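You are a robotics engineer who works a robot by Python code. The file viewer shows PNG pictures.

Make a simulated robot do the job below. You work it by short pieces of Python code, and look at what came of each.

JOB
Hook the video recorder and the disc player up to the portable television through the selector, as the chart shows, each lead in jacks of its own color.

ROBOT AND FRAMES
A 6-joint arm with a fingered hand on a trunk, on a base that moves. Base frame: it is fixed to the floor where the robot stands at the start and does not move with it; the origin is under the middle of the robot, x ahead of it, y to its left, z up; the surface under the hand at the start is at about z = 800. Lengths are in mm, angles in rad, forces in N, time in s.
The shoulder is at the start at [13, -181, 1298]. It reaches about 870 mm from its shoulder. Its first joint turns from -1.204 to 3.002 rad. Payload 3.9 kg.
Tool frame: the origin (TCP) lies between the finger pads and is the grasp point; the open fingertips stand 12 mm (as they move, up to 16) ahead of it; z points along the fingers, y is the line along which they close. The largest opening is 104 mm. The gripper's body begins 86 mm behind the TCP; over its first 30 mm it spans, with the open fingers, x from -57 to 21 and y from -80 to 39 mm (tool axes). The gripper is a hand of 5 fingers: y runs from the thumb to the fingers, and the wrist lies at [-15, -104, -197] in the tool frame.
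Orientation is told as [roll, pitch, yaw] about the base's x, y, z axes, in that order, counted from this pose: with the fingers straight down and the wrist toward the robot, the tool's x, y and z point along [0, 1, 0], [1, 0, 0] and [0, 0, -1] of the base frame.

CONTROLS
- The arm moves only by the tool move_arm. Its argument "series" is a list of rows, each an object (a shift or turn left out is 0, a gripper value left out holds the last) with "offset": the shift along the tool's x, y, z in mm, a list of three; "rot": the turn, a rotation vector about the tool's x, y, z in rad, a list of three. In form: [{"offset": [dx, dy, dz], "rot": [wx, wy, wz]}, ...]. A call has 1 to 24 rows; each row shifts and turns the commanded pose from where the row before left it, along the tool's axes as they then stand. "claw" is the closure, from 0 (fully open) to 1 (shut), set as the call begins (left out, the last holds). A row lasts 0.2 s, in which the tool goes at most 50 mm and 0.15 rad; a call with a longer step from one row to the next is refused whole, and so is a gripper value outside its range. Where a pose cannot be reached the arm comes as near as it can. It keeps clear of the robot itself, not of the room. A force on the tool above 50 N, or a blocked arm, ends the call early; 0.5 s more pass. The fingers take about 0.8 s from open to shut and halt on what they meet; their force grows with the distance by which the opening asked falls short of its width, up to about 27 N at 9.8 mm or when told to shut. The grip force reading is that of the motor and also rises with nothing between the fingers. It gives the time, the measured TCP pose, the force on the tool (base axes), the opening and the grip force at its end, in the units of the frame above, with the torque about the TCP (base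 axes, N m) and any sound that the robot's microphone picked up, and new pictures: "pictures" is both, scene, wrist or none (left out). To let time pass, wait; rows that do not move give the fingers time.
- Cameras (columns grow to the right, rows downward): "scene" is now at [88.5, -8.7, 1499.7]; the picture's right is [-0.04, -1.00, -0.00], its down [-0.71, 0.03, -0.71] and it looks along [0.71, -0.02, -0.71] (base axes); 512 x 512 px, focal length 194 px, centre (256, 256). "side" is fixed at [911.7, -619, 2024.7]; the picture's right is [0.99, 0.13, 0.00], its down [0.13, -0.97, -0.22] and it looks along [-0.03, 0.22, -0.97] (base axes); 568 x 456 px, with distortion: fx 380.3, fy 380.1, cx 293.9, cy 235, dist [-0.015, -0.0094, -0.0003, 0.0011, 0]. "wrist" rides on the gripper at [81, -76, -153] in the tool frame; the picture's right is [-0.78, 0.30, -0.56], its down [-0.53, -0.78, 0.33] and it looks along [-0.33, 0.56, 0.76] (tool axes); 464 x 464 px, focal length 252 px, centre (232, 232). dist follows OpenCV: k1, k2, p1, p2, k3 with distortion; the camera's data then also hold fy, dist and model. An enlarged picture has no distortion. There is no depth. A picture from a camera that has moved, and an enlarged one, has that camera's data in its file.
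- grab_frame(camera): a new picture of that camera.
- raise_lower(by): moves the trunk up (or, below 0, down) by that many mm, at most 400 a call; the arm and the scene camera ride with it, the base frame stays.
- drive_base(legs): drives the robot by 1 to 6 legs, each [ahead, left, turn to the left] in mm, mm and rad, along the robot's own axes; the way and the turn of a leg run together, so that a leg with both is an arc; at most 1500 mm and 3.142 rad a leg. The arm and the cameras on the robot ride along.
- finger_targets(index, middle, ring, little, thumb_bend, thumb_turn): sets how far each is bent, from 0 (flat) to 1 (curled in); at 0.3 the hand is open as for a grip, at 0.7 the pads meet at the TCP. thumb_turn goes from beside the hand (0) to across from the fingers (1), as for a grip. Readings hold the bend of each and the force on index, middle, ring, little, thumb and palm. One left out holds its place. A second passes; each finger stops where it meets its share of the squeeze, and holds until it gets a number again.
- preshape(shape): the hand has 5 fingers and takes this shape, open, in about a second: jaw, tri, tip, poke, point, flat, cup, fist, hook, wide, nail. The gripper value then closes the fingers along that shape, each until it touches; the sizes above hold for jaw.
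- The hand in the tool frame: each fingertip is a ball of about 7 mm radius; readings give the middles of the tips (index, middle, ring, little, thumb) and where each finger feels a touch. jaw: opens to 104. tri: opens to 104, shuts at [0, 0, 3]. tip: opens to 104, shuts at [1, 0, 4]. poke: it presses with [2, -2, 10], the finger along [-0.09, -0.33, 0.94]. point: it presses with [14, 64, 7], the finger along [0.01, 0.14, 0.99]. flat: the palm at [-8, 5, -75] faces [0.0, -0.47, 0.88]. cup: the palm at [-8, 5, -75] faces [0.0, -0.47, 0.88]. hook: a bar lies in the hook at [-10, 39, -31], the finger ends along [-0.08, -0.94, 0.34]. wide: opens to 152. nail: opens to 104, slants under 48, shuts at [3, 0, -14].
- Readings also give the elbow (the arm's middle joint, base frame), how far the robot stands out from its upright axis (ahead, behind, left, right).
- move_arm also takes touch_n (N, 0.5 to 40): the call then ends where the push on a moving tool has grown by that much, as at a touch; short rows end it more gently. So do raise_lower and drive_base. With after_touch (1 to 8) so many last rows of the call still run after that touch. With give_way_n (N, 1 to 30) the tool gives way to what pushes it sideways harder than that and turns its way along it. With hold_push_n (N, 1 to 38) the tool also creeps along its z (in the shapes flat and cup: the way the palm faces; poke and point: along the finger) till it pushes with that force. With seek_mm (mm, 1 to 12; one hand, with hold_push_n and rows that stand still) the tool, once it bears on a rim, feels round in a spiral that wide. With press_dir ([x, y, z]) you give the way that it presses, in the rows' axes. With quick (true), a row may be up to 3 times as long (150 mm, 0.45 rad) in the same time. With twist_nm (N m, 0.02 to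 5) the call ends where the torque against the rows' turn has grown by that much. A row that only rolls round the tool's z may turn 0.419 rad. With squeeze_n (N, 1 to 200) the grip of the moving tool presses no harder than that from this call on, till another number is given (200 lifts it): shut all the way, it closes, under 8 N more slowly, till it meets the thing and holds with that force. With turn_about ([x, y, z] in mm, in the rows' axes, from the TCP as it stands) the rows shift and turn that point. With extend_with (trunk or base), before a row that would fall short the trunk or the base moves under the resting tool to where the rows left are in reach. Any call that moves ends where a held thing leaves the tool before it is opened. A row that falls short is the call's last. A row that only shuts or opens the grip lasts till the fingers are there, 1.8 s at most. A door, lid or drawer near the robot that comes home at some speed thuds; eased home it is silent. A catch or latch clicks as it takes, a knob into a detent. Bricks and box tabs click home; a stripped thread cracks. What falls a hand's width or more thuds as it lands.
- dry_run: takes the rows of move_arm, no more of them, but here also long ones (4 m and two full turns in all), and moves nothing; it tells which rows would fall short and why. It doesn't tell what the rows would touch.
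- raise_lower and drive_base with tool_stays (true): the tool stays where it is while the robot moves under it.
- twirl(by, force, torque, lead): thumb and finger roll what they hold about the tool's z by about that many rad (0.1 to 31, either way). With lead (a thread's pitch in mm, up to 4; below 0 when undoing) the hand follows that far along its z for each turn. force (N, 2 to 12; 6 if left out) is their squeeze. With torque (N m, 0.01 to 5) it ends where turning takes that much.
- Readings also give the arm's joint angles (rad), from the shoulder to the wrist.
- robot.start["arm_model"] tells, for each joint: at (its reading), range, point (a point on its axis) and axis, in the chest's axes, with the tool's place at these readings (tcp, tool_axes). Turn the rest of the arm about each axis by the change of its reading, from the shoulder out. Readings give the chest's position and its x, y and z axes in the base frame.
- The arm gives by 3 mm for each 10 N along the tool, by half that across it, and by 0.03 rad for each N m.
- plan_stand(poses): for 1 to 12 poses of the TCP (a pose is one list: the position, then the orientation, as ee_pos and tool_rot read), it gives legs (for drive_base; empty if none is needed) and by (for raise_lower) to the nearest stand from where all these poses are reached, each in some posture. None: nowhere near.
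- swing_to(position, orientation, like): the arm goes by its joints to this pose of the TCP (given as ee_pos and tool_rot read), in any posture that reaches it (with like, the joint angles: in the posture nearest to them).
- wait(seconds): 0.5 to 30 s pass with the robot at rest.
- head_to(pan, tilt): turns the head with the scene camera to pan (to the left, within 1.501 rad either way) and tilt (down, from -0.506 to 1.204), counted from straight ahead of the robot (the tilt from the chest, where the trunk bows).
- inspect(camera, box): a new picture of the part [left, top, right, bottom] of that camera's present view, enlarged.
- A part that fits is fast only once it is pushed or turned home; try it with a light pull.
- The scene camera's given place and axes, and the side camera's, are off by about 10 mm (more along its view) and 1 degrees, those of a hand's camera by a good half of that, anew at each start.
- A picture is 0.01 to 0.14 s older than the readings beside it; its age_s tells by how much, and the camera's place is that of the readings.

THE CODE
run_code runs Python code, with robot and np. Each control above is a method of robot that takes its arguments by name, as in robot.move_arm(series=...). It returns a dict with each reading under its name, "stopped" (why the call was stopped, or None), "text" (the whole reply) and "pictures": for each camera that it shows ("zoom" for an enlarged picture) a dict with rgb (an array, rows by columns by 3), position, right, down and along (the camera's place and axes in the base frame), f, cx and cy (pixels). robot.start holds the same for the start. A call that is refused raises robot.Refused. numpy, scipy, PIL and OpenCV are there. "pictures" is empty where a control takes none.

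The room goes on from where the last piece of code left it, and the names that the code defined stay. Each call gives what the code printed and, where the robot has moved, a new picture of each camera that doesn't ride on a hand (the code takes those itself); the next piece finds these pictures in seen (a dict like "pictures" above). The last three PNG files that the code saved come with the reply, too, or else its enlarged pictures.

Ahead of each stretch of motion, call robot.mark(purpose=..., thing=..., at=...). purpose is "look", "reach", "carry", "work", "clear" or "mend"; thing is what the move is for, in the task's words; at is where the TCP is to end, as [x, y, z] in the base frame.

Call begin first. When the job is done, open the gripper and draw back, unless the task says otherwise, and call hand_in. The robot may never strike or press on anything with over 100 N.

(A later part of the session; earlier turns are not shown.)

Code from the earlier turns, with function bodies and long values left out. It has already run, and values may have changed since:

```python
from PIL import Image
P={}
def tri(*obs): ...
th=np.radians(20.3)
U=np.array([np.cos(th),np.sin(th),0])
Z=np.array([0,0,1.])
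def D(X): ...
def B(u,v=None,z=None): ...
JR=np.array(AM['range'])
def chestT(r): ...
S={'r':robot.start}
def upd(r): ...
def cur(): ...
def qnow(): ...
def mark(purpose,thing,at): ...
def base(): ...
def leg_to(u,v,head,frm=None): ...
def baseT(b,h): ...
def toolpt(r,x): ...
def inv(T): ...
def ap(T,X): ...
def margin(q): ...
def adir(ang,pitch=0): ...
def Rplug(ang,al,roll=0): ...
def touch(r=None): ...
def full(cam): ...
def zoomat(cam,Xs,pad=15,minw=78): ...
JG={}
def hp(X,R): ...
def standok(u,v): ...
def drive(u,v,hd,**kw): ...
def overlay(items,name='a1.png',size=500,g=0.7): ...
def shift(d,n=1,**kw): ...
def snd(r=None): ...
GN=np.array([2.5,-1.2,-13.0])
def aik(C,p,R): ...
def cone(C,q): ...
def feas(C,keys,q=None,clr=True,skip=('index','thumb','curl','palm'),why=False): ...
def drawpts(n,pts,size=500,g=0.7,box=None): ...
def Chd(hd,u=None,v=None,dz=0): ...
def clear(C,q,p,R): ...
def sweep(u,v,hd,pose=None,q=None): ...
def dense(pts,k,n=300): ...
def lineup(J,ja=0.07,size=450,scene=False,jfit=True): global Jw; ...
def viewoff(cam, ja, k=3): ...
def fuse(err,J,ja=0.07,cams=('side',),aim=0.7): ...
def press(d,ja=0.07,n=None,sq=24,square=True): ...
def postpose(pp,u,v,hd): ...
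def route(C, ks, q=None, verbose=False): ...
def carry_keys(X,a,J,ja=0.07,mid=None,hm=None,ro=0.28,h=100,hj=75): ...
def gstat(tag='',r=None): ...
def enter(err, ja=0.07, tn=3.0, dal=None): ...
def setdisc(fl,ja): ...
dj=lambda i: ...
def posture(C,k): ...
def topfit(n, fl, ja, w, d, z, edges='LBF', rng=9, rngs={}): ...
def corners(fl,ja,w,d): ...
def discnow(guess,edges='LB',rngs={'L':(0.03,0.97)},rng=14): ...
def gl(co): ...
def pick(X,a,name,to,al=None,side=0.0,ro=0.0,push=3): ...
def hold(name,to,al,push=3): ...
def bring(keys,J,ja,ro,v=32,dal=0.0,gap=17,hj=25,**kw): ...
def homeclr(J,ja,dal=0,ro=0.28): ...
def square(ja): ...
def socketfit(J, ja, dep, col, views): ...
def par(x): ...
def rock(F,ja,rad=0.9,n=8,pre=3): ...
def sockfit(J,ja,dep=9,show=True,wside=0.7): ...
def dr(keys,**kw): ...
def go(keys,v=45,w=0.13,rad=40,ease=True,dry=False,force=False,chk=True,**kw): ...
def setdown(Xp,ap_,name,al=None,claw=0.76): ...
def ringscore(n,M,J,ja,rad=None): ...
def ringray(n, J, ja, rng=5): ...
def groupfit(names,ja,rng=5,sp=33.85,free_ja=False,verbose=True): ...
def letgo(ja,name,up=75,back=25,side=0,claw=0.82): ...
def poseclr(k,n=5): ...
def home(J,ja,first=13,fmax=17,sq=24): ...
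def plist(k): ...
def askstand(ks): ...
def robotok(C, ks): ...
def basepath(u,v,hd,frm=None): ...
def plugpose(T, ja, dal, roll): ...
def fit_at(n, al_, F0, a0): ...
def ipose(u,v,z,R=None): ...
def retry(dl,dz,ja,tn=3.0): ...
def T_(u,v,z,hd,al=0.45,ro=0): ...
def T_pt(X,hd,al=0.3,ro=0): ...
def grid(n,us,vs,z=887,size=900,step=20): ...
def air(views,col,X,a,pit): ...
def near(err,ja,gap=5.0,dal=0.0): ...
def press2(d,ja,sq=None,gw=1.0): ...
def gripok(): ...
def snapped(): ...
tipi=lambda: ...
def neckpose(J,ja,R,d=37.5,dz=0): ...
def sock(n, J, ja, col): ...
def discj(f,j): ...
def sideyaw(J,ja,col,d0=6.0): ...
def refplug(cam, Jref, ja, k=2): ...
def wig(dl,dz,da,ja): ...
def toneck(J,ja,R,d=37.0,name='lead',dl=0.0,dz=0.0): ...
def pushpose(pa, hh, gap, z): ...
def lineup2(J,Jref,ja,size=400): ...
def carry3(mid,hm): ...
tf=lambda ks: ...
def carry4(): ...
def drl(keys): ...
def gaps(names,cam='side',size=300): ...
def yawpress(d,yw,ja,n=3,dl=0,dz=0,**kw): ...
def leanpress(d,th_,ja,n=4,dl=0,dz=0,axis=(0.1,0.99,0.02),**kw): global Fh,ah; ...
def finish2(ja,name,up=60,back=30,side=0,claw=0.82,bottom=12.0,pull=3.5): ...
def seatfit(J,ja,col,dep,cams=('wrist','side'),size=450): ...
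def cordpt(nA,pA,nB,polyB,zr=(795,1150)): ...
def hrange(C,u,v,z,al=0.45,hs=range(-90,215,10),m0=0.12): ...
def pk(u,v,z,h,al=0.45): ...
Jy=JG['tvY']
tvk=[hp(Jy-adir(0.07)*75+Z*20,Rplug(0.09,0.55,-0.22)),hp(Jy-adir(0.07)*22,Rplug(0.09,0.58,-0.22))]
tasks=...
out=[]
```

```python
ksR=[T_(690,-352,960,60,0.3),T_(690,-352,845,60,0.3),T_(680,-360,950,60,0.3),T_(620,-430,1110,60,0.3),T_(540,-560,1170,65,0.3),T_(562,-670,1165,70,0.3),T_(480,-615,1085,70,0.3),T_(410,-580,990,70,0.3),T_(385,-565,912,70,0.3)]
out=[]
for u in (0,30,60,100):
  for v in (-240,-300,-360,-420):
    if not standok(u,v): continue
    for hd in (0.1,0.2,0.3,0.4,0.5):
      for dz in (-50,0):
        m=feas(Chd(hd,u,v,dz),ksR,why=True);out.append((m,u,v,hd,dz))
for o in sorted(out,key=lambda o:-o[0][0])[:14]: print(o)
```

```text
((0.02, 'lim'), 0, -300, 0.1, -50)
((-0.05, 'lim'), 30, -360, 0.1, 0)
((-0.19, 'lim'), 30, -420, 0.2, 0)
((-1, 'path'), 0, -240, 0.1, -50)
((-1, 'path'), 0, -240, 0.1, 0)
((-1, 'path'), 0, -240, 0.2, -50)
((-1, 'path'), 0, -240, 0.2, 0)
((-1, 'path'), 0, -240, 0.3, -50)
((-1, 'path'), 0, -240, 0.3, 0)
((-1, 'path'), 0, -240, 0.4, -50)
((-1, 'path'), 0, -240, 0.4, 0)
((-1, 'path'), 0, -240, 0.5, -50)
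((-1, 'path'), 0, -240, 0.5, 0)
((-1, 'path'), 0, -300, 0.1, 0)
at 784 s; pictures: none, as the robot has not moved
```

```python
for st in ((60,-240,0.3,0),(0,-300,0.1,0),(30,-360,0.25,0)):
    C=Chd(st[2],st[0],st[1],st[3]);print(st,[feas(C,[k_],why=True) for k_ in ksR])
    for (u,v,z) in ((620,-430,1110),(540,-560,1170),(562,-670,1165),(480,-615,1085),(410,-580,990),(385,-565,912)):
        print('  ',(u,v,z),[(al,[h for h in range(-60,215,20) if feas(C,[T_(u,v,z,h,al)])[0]>0.12]) for al in (0.3,0.7)])
print(JR)
```

```text
(60, -240, 0.3, 0) [(0.47, 'lim'), (0.46, 'lim'), (0.49, 'lim'), (0.24, 'lim'), (-1, 'start'), (-1, 'start'), (-1, 'start'), (-1, 'start'), (-1, 'start')]
   (620, -430, 1110) [(0.3, [40, 60, 80, 100, 120, 140]), (0.7, [-20, 0, 20, 40, 60, 80, 100, 120, 140])]
   (540, -560, 1170) [(0.3, [160]), (0.7, [140])]
   (562, -670, 1165) [(0.3, [-20, 140]), (0.7, [-60, -40, 120])]
   (480, -615, 1085) [(0.3, [-60, -40, 180]), (0.7, [-40])]
   (410, -580, 990) [(0.3, [-60, -40, 200]), (0.7, [-20, 0, 160])]
   (385, -565, 912) [(0.3, [0, 20, 180, 200]), (0.7, [-40, -20, 0, 20, 140, 160])]
(0, -300, 0.1, 0) [(0.18, 'lim'), (-1, 'start'), (0.19, 'lim'), (0.25, 'lim'), (0.14, 'lim'), (0.46, 'lim'), (0.33, 'lim'), (0.25, 'lim'), (0.38, 'lim')]
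   (620, -430, 1110) [(0.3, [40, 60, 80, 100, 120, 140, 160]), (0.7, [40, 60, 80, 100, 120])]
   (540, -560, 1170) [(0.3, [60, 80, 100, 120]), (0.7, [-20, 0, 20, 40, 60, 80, 100, 120])]
   (562, -670, 1165) [(0.3, [20, 40, 60, 80, 100, 120]), (0.7, [-20, 0, 20, 40, 60, 80, 100, 120])]
   (480, -615, 1085) [(0.3, [20, 40, 60, 80, 100, 120, 140]), (0.7, [-20, 0, 20, 40, 100, 120])]
   (410, -580, 990) [(0.3, [0, 20, 40, 60, 80, 100, 120, 140, 160]), (0.7, [-40, -20, 0, 20, 40, 60, 80, 100, 120, 140])]
   (385, -565, 912) [(0.3, [-20, 0, 20, 40, 60, 80, 100, 120, 140, 160]), (0.7, [-40, -20, 0, 20, 40, 60, 80, 100, 120, 140])]
(30, -360, 0.25, 0) [(0.19, 'lim'), (0.23, 'lim'), (0.19, 'lim'), (0.24, 'lim'), (0.04, 'lim'), (-1, 'start'), (-1, 'start'), (0.08, 'lim'), (0.25, 'lim')]
   (620, -430, 1110) [(0.3, [40, 60, 80, 100, 120, 140]), (0.7, [40, 60, 80, 100, 120, 140])]
   (540, -560, 1170) [(0.3, [40, 60, 80, 100, 120, 140]), (0.7, [0, 20, 40, 120, 140])]
   (562, -670, 1165) [(0.3, [20, 40, 120, 140]), (0.7, [20, 120])]
   (480, -615, 1085) [(0.3, [40, 160]), (0.7, [-20, 0, 20, 140])]
   (410, -580, 990) [(0.3, [0, 20, 40, 160, 180]), (0.7, [-40, 0, 20, 40, 140, 160])]
   (385, -565, 912) [(0.3, [-20, 0, 20, 40, 60, 80, 100, 120, 140, 160, 180]), (0.7, [0, 20, 40, 60, 80, 100, 120, 140, 160])]
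[[-1.15  2.97]
 [-0.4   2.57]
 [ 0.    0.  ]
 [ 0.03  2.51]
 [-2.86  2.86]
 [-2.01  2.01]
 [-3.    3.  ]]
at 784 s; pictures: none, as the robot has not moved
```

```python
def ksRf(h0,h1,al1=0.4): return [T_(690,-352,960,h0,0.3),T_(690,-352,845,h0,0.3),T_(680,-360,950,h0,0.3),T_(620,-430,1110,h0,0.35),T_(550,-560,1165,(h0+h1)/2,al1),T_(562,-670,1160,h1,al1),T_(480,-615,1085,h1,al1),T_(410,-580,990,h1,al1),T_(385,-565,912,h1,0.3)]
out=[]
for u in (-40,0,40,80):
  for v in (-120,-180,-240,-300):
    if not standok(u,v): continue
    for hd in (-0.2,-0.1,0,0.1,0.2):
      for dz in (-100,-50,0):
        for h0,h1 in ((60,60),(80,60),(60,30)):
          m=feas(Chd(hd,u,v,dz),ksRf(h0,h1),why=True);out.append((m,u,v,hd,dz,h0,h1))
for o in sorted(out,key=lambda o:-o[0][0])[:14]: print(o)
```

```text
((0.28, 'lim'), 40, -180, 0, 0, 60, 30)
((0.28, 'lim'), 80, -120, -0.2, 0, 80, 60)
((0.21, 'lim'), 0, -120, -0.1, -100, 60, 30)
((0.21, 'lim'), 0, -180, 0, -50, 60, 30)
((0.19, 'lim'), 40, -120, -0.2, -100, 80, 60)
((0.19, 'lim'), 40, -120, -0.2, -50, 60, 60)
((0.19, 'lim'), 40, -120, -0.2, -50, 60, 30)
((0.19, 'lim'), 80, -120, -0.2, 0, 60, 60)
((0.19, 'lim'), 80, -120, -0.2, 0, 60, 30)
((0.18, 'lim'), 0, -180, -0.1, -100, 80, 60)
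((0.18, 'lim'), 40, -120, -0.2, -100, 60, 60)
((0.18, 'lim'), 80, -120, -0.2, -50, 60, 30)
((0.17, 'sing'), 40, -120, -0.1, -50, 60, 30)
((0.16, 'lim'), 0, -180, -0.1, -100, 60, 60)
at 784 s; pictures: none, as the robot has not moved
```

```python
st=(45,-185,0.02)
print(standok(*st[:2]),basepath(*st),sweep(*st),leg_to(*st))
b,h=base();M=baseT(B(st[0],st[1],0),th+st[2])@inv(baseT(b,h));p,R=cur();p1,R1=ap(M,p),M[:3,:3]@R
print(D(p1),D(toolpt(S['r'],GN)),np.degrees(np.arctan2(*(D(R1[:,0]+B(0,0,0)))[[1,0]])))
C=Chd(st[2],st[0],st[1],0)
print(route(C,[(p1,R1),T_(620,-480,1040,15,0.4),T_(690,-352,960,60,0.3)],qnow()))
print(route(C,ksRf(60,35)),feas(C,ksRf(60,35),why=True))
```

```text
True (248, 276) (64, ('cam', 'tv'), np.float64(0.0)) [73.8, 368.0, -0.6797]
[ 441.58 -708.88 1007.1 ] [ 736.94 -702.99 1018.84] -28.13731523909984
(0, np.float64(0.21), np.float64(0.48), ('fore', 'rec'), 137)
(np.float64(8.8), np.float64(0.29), np.float64(0.0), ('neck', 'rec'), 65) (-1, 'path')
at 784 s; pictures: none, as the robot has not moved
```

```python
def pm(C,k_):
    so=[s for s in aik(C,*k_) if s[5]<0]
    if not so: return -1
    q=so[-1];return min(margin(q),cone(C,q)*2.5)
def dphead(C,pts,hs,als=(0.3,0.45,0.6),dh=20,fix={}):
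    st_=[(h,a) for h in hs for a in als];M_=np.array([[pm(C,T_(*p_,h,a)) if (i not in fix or fix[i](h,a)) else -9 for h,a in st_] for i,p_ in enumerate(pts)])
    H=np.array(st_);ok=(np.abs(H[:,None,0]-H[None,:,0])<=dh)&(np.abs(H[:,None,1]-H[None,:,1])<=0.16);cost=np.abs(H[:,None,0]-H[None,:,0])*1e-4+np.abs(H[:,None,1]-H[None,:,1])*1e-2
    val=np.minimum(M_[0],0.35);bk=[]
    for m in M_[1:]:
        c=np.where(ok,np.minimum(val[None,:],m[:,None])-cost,-99);bk.append(c.argmax(1));val=c.max(1)
    i=val.argmax();path=[i]
    for b_ in bk[::-1]: i=b_[i];path.append(i)
    return round(float(val.max()),2),[st_[i] for i in path[::-1]]
ptsR=[(690,-352,845),(680,-360,950),(650,-395,1030),(620,-430,1110),(580,-500,1150),(550,-560,1165),(555,-620,1165),(562,-670,1160),(520,-645,1125),(480,-615,1085),(440,-597,1040),(410,-580,990),(395,-570,950),(385,-565,912)]
for st in ((40,-180,0,0),(20,-180,0,0),(0,-180,0.05,0),(0,-240,0.1,0),(60,-180,-0.1,0),(0,-180,0.05,-50),(40,-150,-0.1,-30)):
    print(st,dphead(Chd(st[2],st[0],st[1],st[3]),ptsR,range(0,121,10),fix={0:lambda h,a:45<h<85 and a<0.5,13:lambda h,a:a<0.5}))
```

```text
(40, -180, 0, 0) (0.35, [(70, 0.45), (70, 0.45), (70, 0.45), (70, 0.45), (70, 0.45), (70, 0.45), (70, 0.45), (70, 0.45), (80, 0.45), (100, 0.45), (110, 0.45), (110, 0.45), (110, 0.45), (110, 0.45)])
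(20, -180, 0, 0) (0.2, [(60, 0.45), (40, 0.45), (30, 0.45), (30, 0.45), (30, 0.45), (30, 0.45), (30, 0.45), (30, 0.45), (30, 0.45), (30, 0.45), (30, 0.45), (30, 0.45), (30, 0.45), (30, 0.45)])
(0, -180, 0.05, 0) (-0.0, [(60, 0.45), (40, 0.45), (30, 0.45), (30, 0.45), (30, 0.45), (30, 0.45), (30, 0.45), (30, 0.45), (30, 0.45), (30, 0.45), (30, 0.45), (30, 0.45), (30, 0.45), (30, 0.45)])
(0, -240, 0.1, 0) (0.11, [(60, 0.45), (40, 0.45), (40, 0.45), (40, 0.45), (40, 0.45), (40, 0.45), (40, 0.45), (40, 0.45), (40, 0.45), (40, 0.45), (40, 0.45), (40, 0.45), (40, 0.45), (40, 0.45)])
(60, -180, -0.1, 0) (0.33, [(80, 0.45), (90, 0.45), (90, 0.45), (90, 0.45), (90, 0.45), (90, 0.45), (90, 0.45), (90, 0.45), (90, 0.45), (90, 0.45), (100, 0.45), (100, 0.45), (100, 0.45), (100, 0.45)])
(0, -180, 0.05, -50) (0.34, [(70, 0.45), (70, 0.45), (70, 0.45), (70, 0.45), (70, 0.45), (70, 0.45), (70, 0.45), (70, 0.45), (80, 0.45), (100, 0.45), (110, 0.45), (120, 0.45), (120, 0.45), (120, 0.45)])
(40, -150, -0.1, -30) (0.34, [(70, 0.45), (70, 0.45), (70, 0.45), (70, 0.45), (80, 0.45), (80, 0.45), (80, 0.45), (80, 0.45), (80, 0.45), (80, 0.45), (90, 0.45), (100, 0.45), (100, 0.45), (100, 0.45)])
at 784 s; pictures: none, as the robot has not moved
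```

```python
kh=T_(690,-352,950,70,0.42)
mark('reach','red lead',kh[0])
r=drive(40,-180,0.0)
ksh=[T_(600,-500,1030,20,0.45),kh];go(ksh,dry=True)
r=go(ksh,v=45,claw=0.55);print(r['finger_gap'])
nd=zoomat('side',[B(640,-560,806),B(760,-250,806)],pad=12);nw=full('wrist');ns=zoomat('scene',[B(640,-560,806),B(760,-250,806)],pad=12)
Image.fromarray(drawpts(nw,[],800)).save('a1.png');Image.fromarray(drawpts(nd,[],800)).save('a2.png');Image.fromarray(drawpts(ns,[],800)).save('a3.png')
```

```text
base [  36. -175.] 0.005 None
  robot: ok
n 16 err 0 margin 0.25 maxdq 0.14 end [ 0.59 -0.03  0.    1.17  0.08 -1.01  0.49] | clear []
  min cone 0.46
46.7
at 791 s; pictures: scene, side, a1.png, a2.png, a3.png
```

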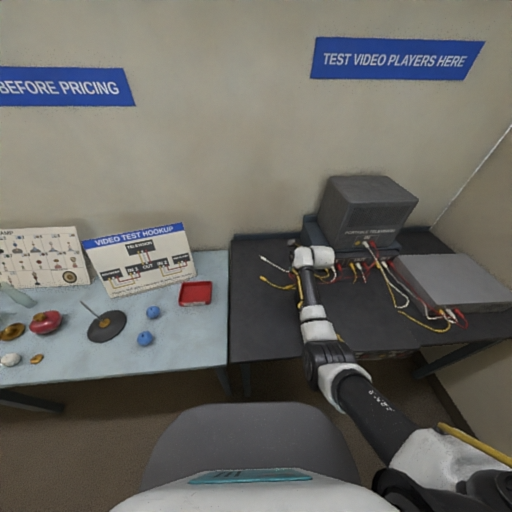

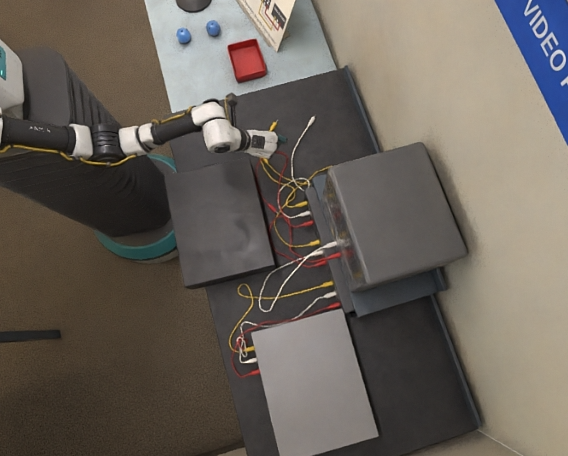

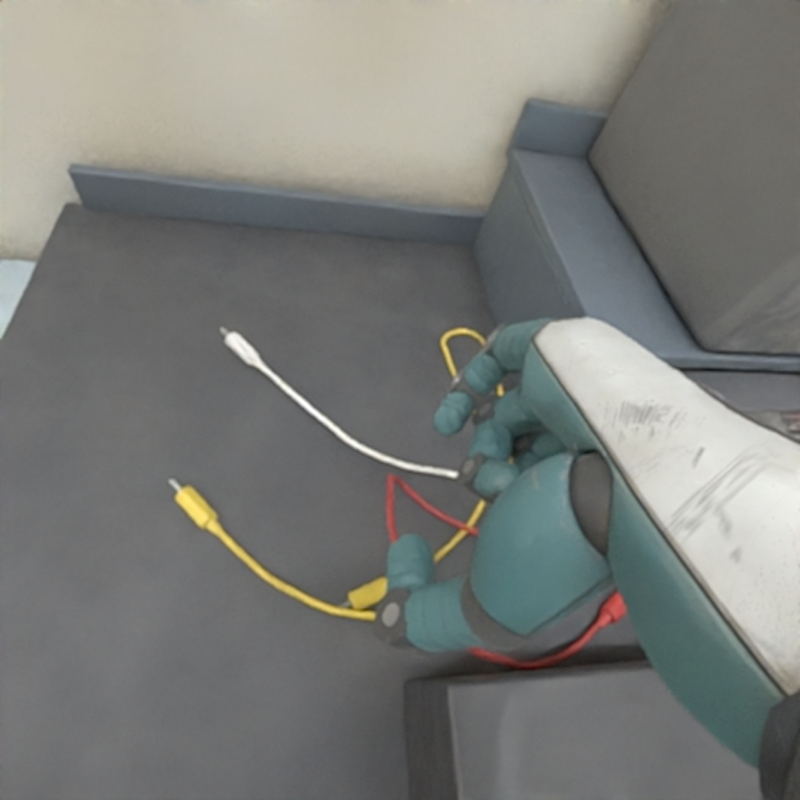

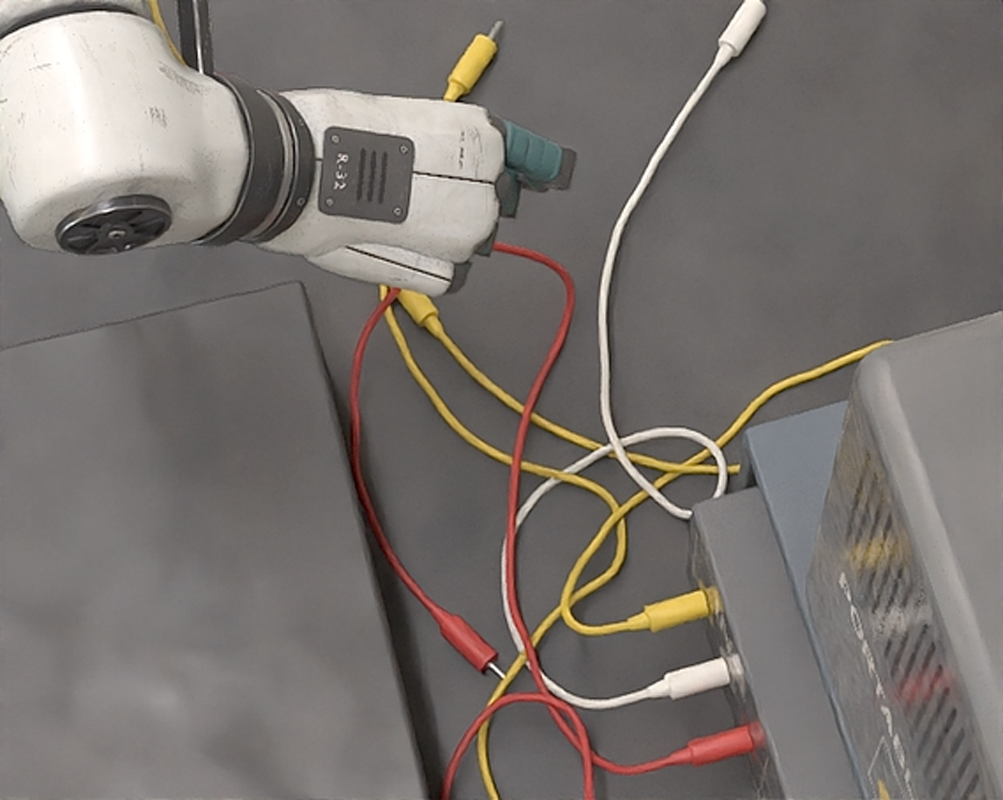

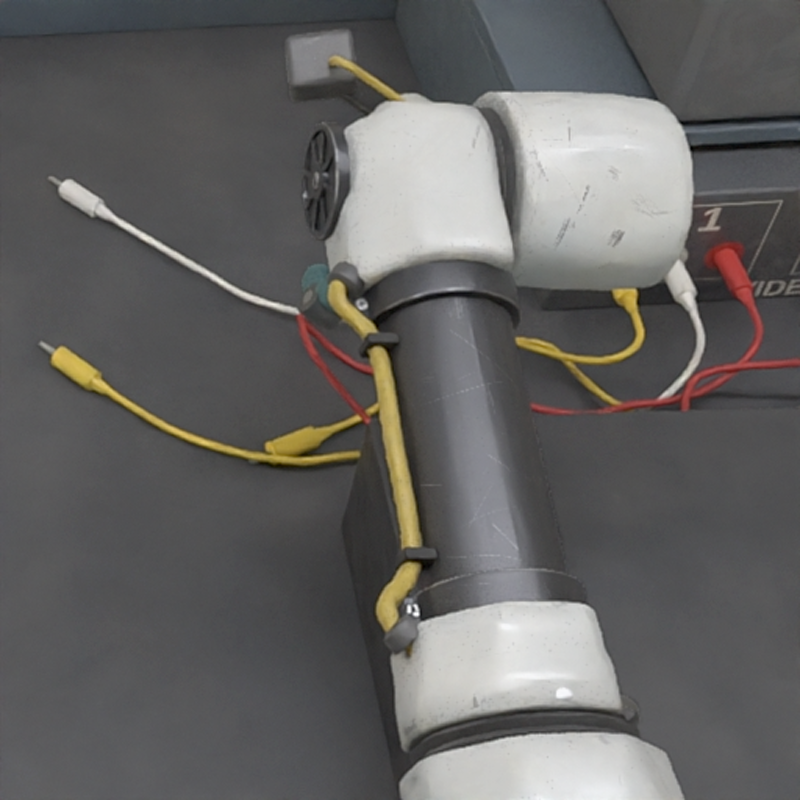

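```python
kd=800/P[nd]['rgb'].shape[0];kw_=800/464
polyD=np.array([(365,330),(385,300),(400,285),(450,250),(497,246),(535,255),(562,270),(571,295),(560,340),(540,380),(525,420),(516,470),(512,540)])/kd
nw2=zoomat('wrist',[B(650,-370,860),B(740,-380,810),B(640,-470,810)],pad=15)
Image.fromarray(drawpts(nw2,[],700)).save('a1.png')
for pA in [(393,538),(390,510),(390,490),(393,478),(410,492),(440,515),(475,531)]:
    X,e=cordpt(nw,np.array(pA)/kw_,nd,polyD[2:7] if pA[0]<395 else polyD[6:],(795,930));print(pA,D(X).round(),round(e,1))
polyD2=np.array([(400,285),(385,300),(365,330),(355,380),(354,440),(362,500),(390,560),(440,612)])/kd
for pA in [(472,652),(520,665),(570,650),(600,622)]:
    X,e=cordpt(nw,np.array(pA)/kw_,nd,polyD2,(795,930));print(pA,D(X).round(),round(e,1))
```

```text
(393, 538) [ 690. -351.  859.] 0.2
(390, 510) [ 708. -351.  853.] 0.3
(390, 490) [ 725. -354.  844.] 0.1
(393, 478) [ 737. -358.  833.] 0.1
(410, 492) [ 738. -376.  805.] 0.1
(440, 515) [ 722. -399.  801.] 0.3
(475, 531) [ 709. -422.  808.] 0.3
(472, 652) [ 632. -397.  840.] 0.2
(520, 665) [ 625. -430.  828.] 0.0
(570, 650) [ 630. -430.  888.] 0.2
(600, 622) [ 648. -506.  803.] 0.1
at 791 s; pictures: a1.png
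```

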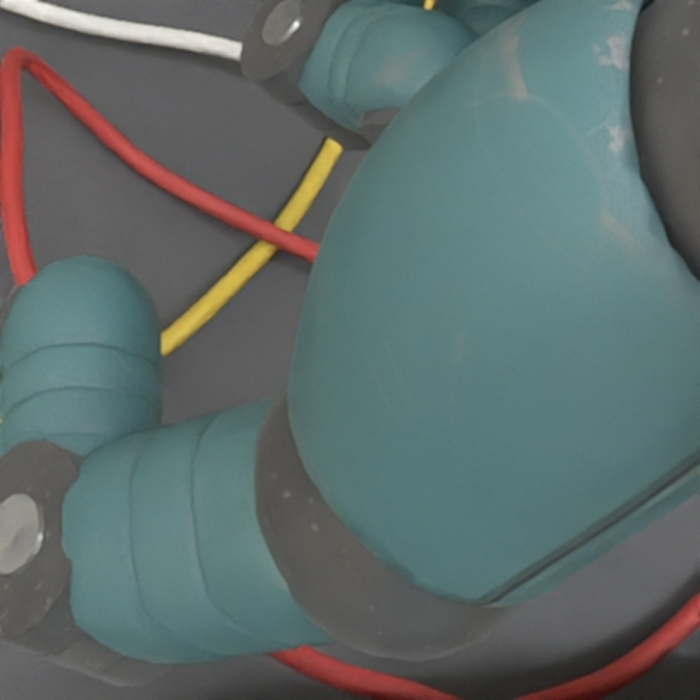

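```python
C=chestT(S['r'])
for h in (30,40,50):
  for al in (0.15,0.25,0.35):
    k_=T_(697,-351,843,h,al);print(h,al,round(pm(C,k_),2),poseclr(k_,3))
```

```text
30 0.15 -1 None
30 0.25 -1 None
30 0.35 -0.01 (np.float64(-0.01), [('palm-rec', 2), ('curl-rec', 11), ('thumb-desk', 42)])
40 0.15 -1 None
40 0.25 -0.01 (np.float64(-0.01), [('palm-rec', 18), ('curl-rec', 18), ('thumb-desk', 42)])
40 0.35 0.13 (np.float64(0.14), [('palm-rec', 10), ('curl-rec', 16), ('thumb-rec', 38)])
50 0.15 -0.05 (np.float64(-0.05), [('curl-rec', 26), ('palm-rec', 33), ('thumb-rec', 41)])
50 0.25 0.12 (np.float64(0.12), [('curl-rec', 24), ('palm-rec', 26), ('thumb-rec', 37)])
50 0.35 0.22 (np.float64(0.22), [('palm-rec', 18), ('curl-rec', 22), ('thumb-rec', 30)])
at 791 s; pictures: none, as the robot has not moved
```

```python
k1=T_(699,-351,843,45,0.33);mark('reach','red lead',k1[0])
r=go([T_(697,-351,895,47,0.35),k1],v=20,w=0.13,rad=15);print(r['force'],touch())
n1=zoomat('wrist',[B(699,-351,850)],pad=60)
r=upd(robot.move_arm(series=[{}]*3,claw=1.0,squeeze_n=10));print(r['finger_gap'],r['finger forces'],touch(),r['force'])
n2=zoomat('wrist',[B(699,-351,850)],pad=60)
Image.fromarray(np.hstack([drawpts(n1,[],600),drawpts(n2,[],600)])).save('a1.png')
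```

```text
[-0.2, -0.3, 0.3] []
0.2 [0.1, 0.0, 0.1, 0.0, 0.1, 0.0] [] [1.3, 0.2, 0.5]
at 796 s; pictures: scene, side, a1.png
```

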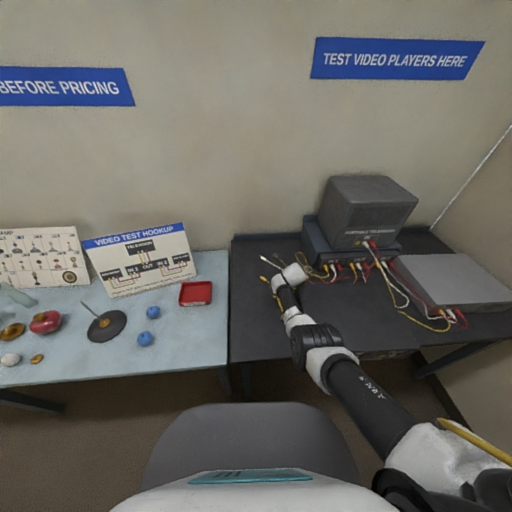

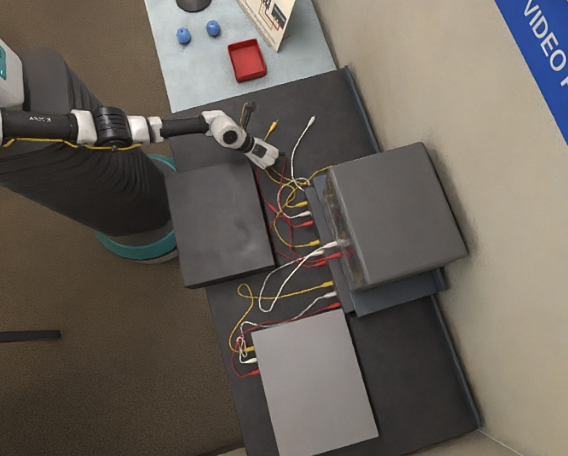

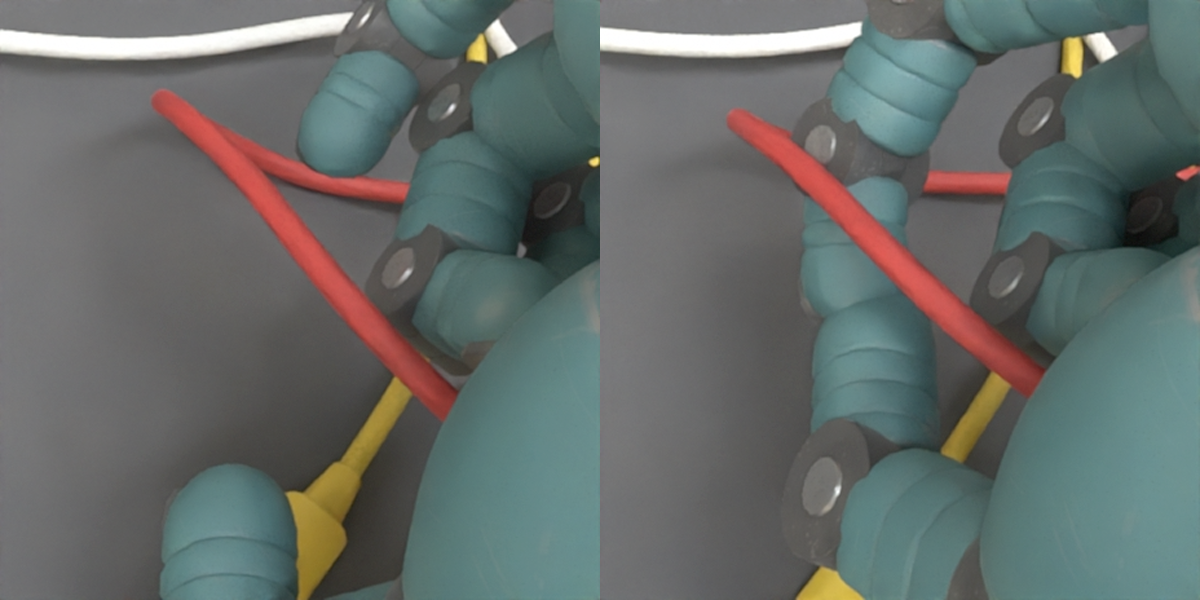

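```python
ks=[T_(690,-358,950,60,0.42),T_(650,-395,1040,70,0.45),T_(610,-440,1120,70,0.45),T_(560,-530,1165,70,0.45)]
mark('carry','red lead',T_(385,-565,912,110,0.45)[0])
go(ks,dry=True);r=go(ks,v=30,rad=40);print(r['force'],snd())
nd=zoomat('side',[B(520,-700,900),B(780,-350,806)],pad=12);ns=zoomat('scene',[B(560,-530,1180),B(780,-350,806),B(560,-700,900)],pad=15);nw=full('wrist')
Image.fromarray(drawpts(nw,[],600)).save('a1.png');Image.fromarray(drawpts(nd,[],800)).save('a2.png');Image.fromarray(drawpts(ns,[],800)).save('a3.png')
```

```text
robot: ok
n 11 err 0 margin 0.29 maxdq 0.27 end [ 0.41  0.78  0.    1.95  0.84 -1.47  0.81] | clear [('curl-rec', 22, 0)]
  min cone 0.19
[2.3, 0.5, -3.7] []
at 800 s; pictures: scene, side, a1.png, a2.png, a3.png
```

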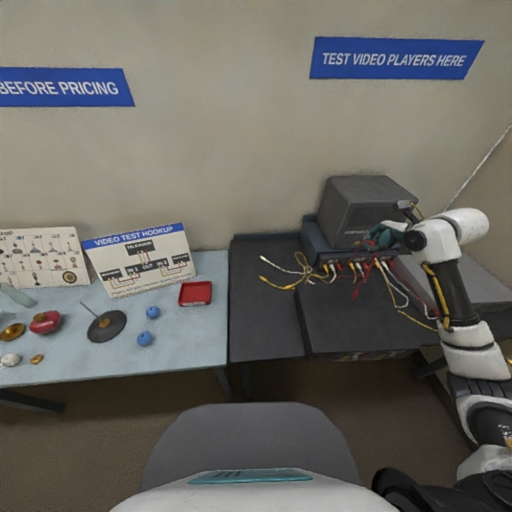

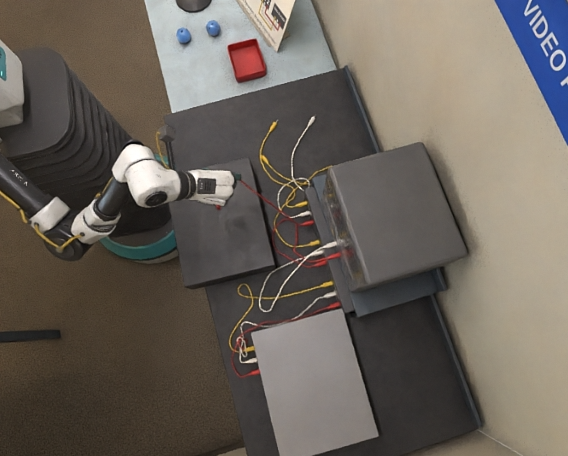

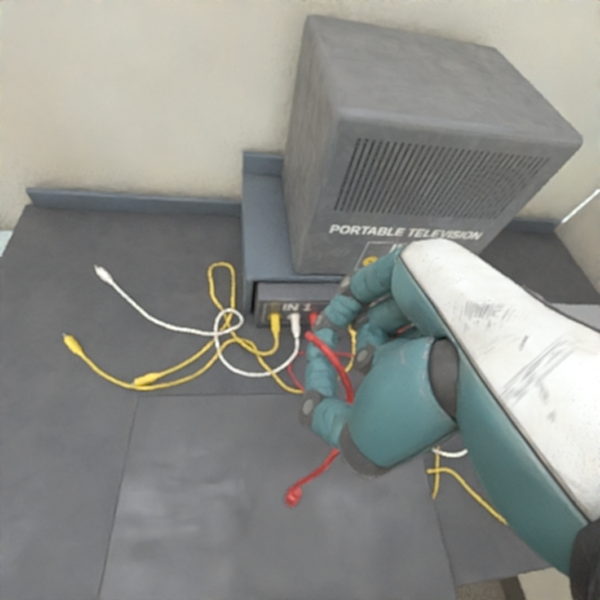

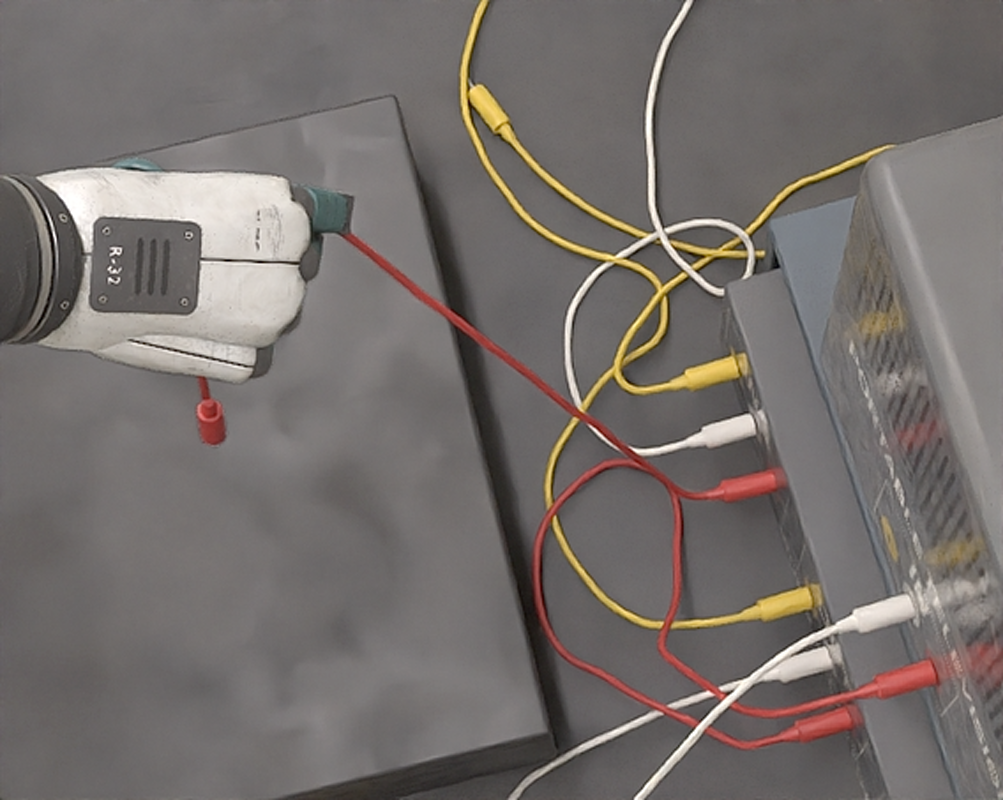

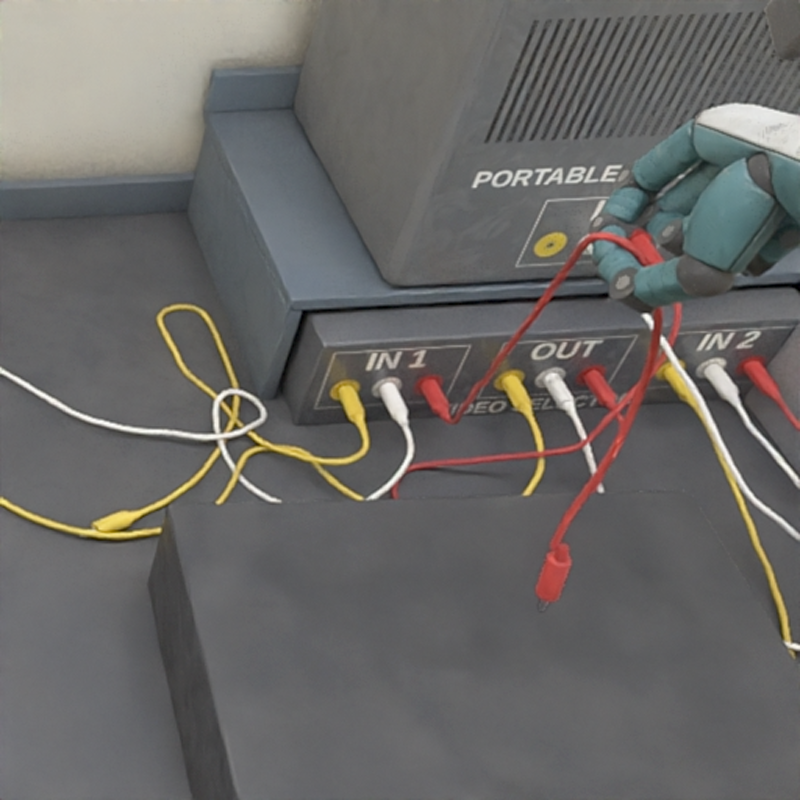

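```python
kd=800/P[nd]['rgb'].shape[0];ks_=800/P[ns]['rgb'].shape[0]
X,e=tri((nd,210/kd,420/kd),(ns,554/ks_,574/ks_),(nw,293/600*464,495/600*464));print(D(X).round(),e,D(toolpt(S['r'],GN)).round())
X2,e=tri((nd,213/kd,440/kd),(ns,542/ks_,610/ks_));print(D(X2).round(),e)
Image.fromarray(np.hstack(gaps(['i1R','i1W'],'side',400))).save('a1.png')
```

```text
[ 503. -549.  977.] [5.2, 3.2, 6.8] [ 559. -530. 1165.]
[ 498. -554.  950.] [1.7, 1.7]
at 803 s; pictures: a1.png
```

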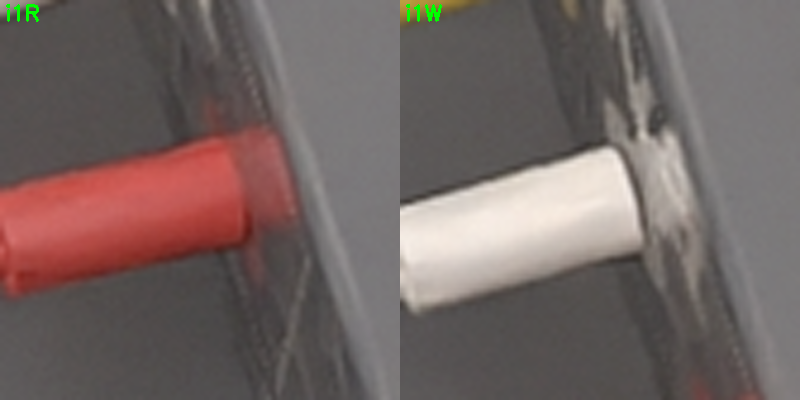

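```python
nd=zoomat('side',[B(520,-560,950)],pad=25);ns=zoomat('scene',[B(520,-560,970)],pad=25)
X,a_,pit,s,F,ax=air([nd,ns],'r',B(505,-550,977),np.radians(230),-1.3);print(D(X).round(),np.degrees(a_),pit,s,D(F+ax*14).round())
overlay([(nd,[(F,ax)],[]),(ns,[(F,ax)],[])],size=500);print(robot.wait(seconds=0.5)['force'] if False else '')
```

```text
[ 529. -564.  981.] 267.01677630568025 -1.3918922650647263 663.6487057127988 [ 528. -570.  950.]
at 803 s; pictures: a1.png
```

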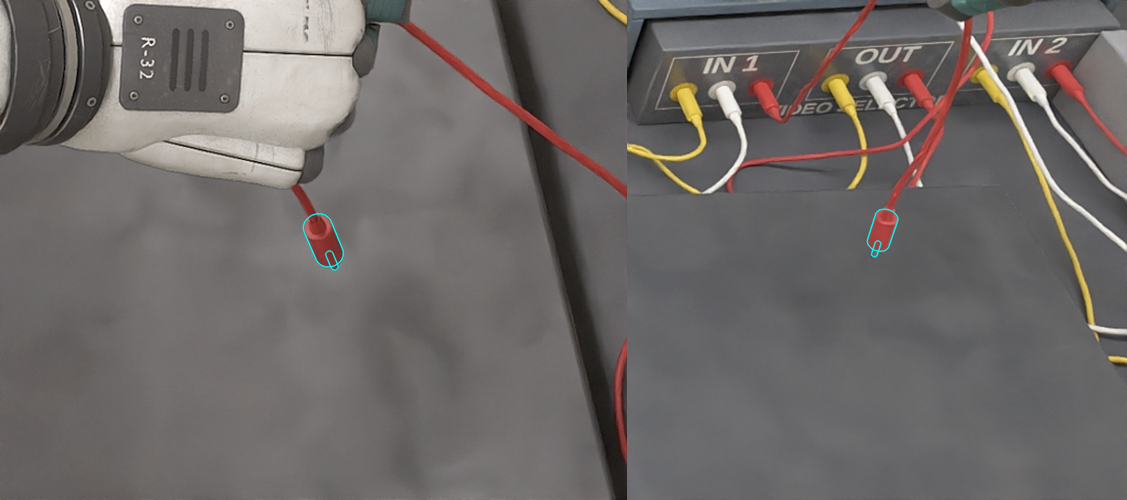

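```python
ks=[T_(590,-620,1150,70,0.45),T_(592,-648,1114,70,0.45),T_(520,-625,1098,80,0.45),T_(460,-605,1058,100,0.45),T_(410,-588,998,108,0.45),T_(390,-578,950,110,0.42),T_(382,-574,914,110,0.38)]
go(ks,dry=True)
```

```text
robot: ok
n 12 err 0 margin 0.58 maxdq 0.25 end [-0.38  1.18  0.    1.75  1.75 -0.73 -0.41] | clear [('curl-rec', 19, 11), ('thumb-rec', 20, 11), ('index-rec', 20, 11)]
  min cone 0.09
at 803 s; pictures: scene, side
```

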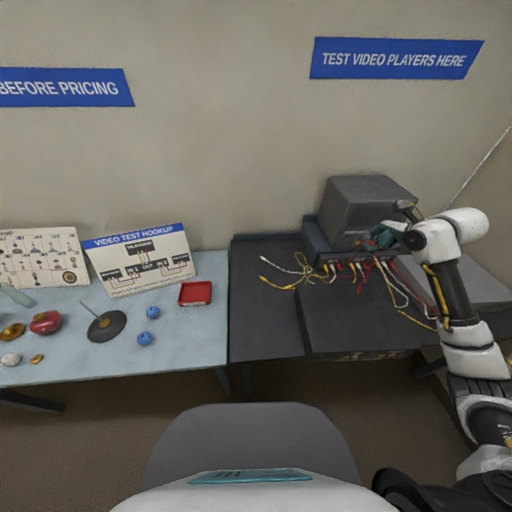

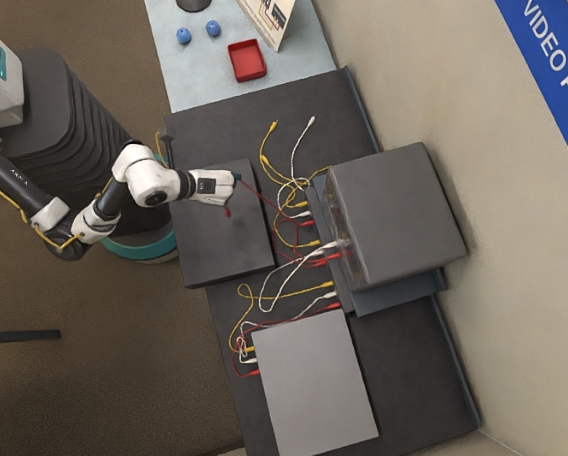

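```python
C=chestT(S['r'])
pts=[(560,-530,1165),(590,-615,1150),(588,-645,1114),(520,-625,1098),(460,-605,1058),(410,-588,998),(390,-578,950),(382,-574,914)]
o=dphead(C,pts,range(60,141,5),als=(0.3,0.38,0.45),dh=15,fix={0:lambda h,a:h==70 and a==0.45});print(o)
ks=[T_(*p_,h,a) for p_,(h,a) in zip(pts,o[1])][1:];go(ks,dry=True)
```

```text
(0.35, [(70, 0.45), (70, 0.45), (75, 0.45), (90, 0.45), (105, 0.45), (115, 0.45), (115, 0.45), (115, 0.45)])
  robot: ok
n 12 err 0 margin 0.57 maxdq 0.2 end [-0.25  1.1   0.    1.64  1.82 -0.95 -0.54] | clear [('curl-rec', 17, 11), ('thumb-rec', 19, 11), ('index-rec', 20, 11)]
  min cone 0.17
at 803 s; pictures: scene, side
```

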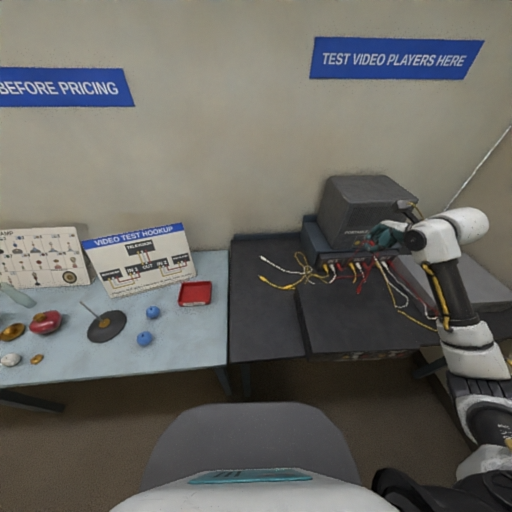

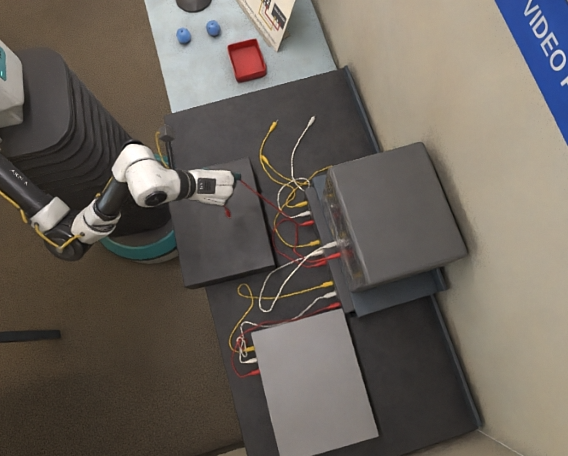

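```python
r=go(ks,v=20,w=0.1,rad=25);print(r['force'],snd(),touch())
nd=zoomat('side',[B(360,-730,900),B(700,-450,900)],pad=12);ns=zoomat('scene',[B(360,-730,900),B(700,-450,900)],pad=15)
Image.fromarray(drawpts(nd,[],700)).save('a1.png');Image.fromarray(drawpts(ns,[],700)).save('a2.png')
```

```text
[3.1, 1.1, -0.6] [] []
at 808 s; pictures: scene, side, a1.png, a2.png
```

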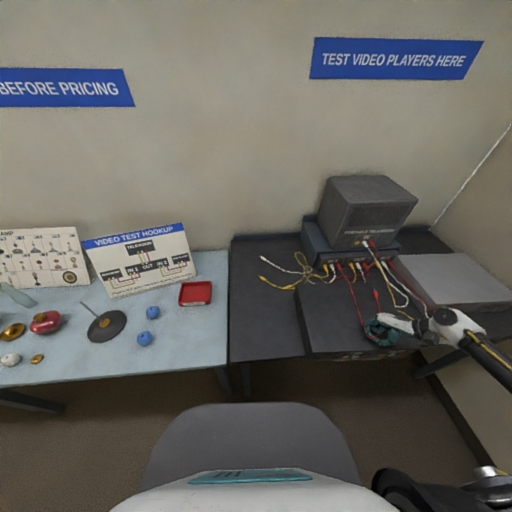

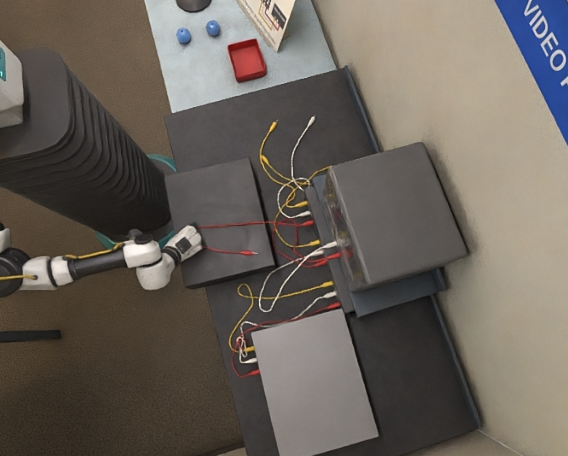

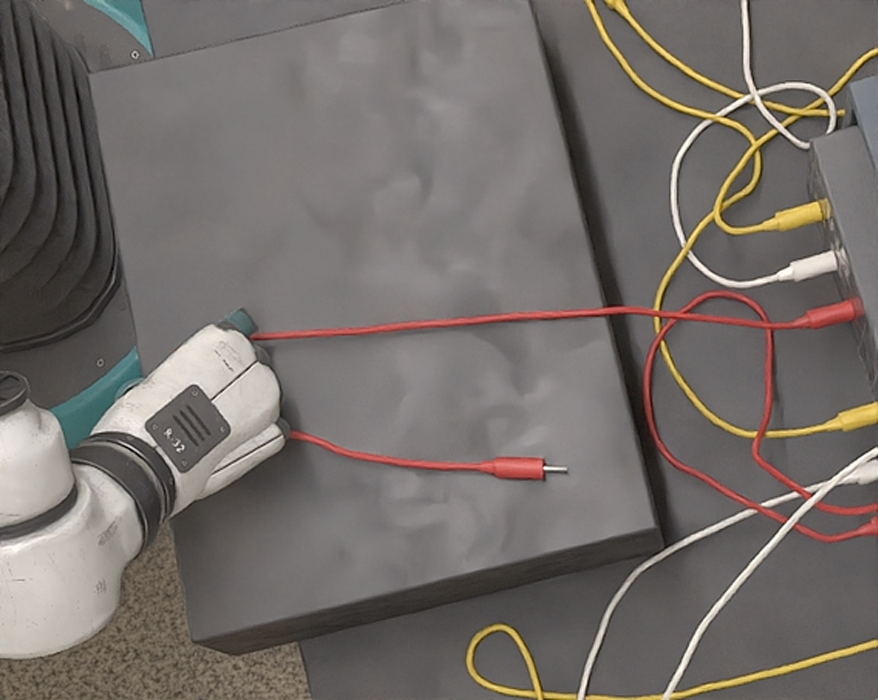

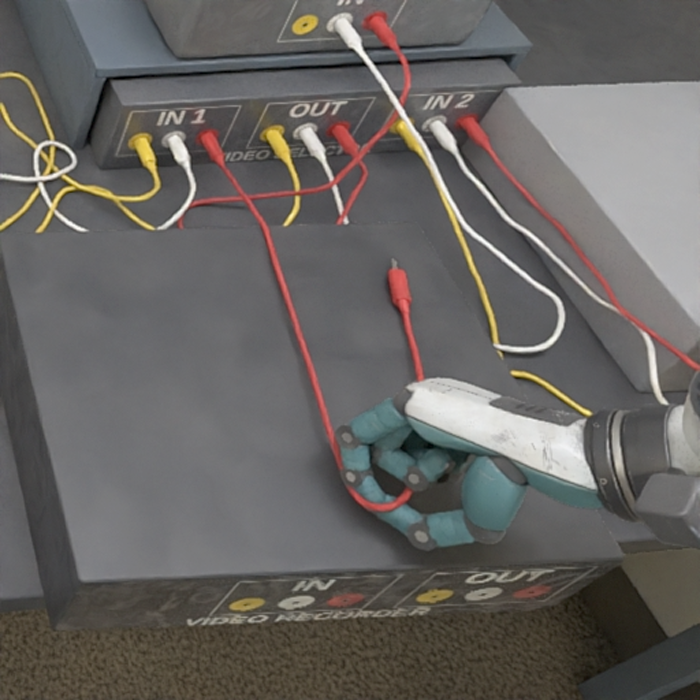

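```python
p,R=cur();e=T_(440,-560,990,110,0.45);mark('clear','red lead',e[0])
r=shift(U*8-Z*4,1);print(r['force']);r=upd(robot.move_arm(series=[{}]*2,claw=0.55))
p,R=cur();r=go([(p+U*12+Z*20,R),(p+U*25+Z*55,R)],v=22,rad=10);print(r['force'],touch(),snd())
nd=zoomat('side',[B(360,-730,900),B(700,-450,900)],pad=12);ns=zoomat('scene',[B(360,-730,900),B(700,-450,900)],pad=15)
Image.fromarray(np.hstack([drawpts(nd,[],600),drawpts(ns,[],600)])).save('a1.png')
```

```text
[-0.3, 0.2, 0.4]
[1.0, -0.1, -0.2] [] []
at 812 s; pictures: scene, side, a1.png
```

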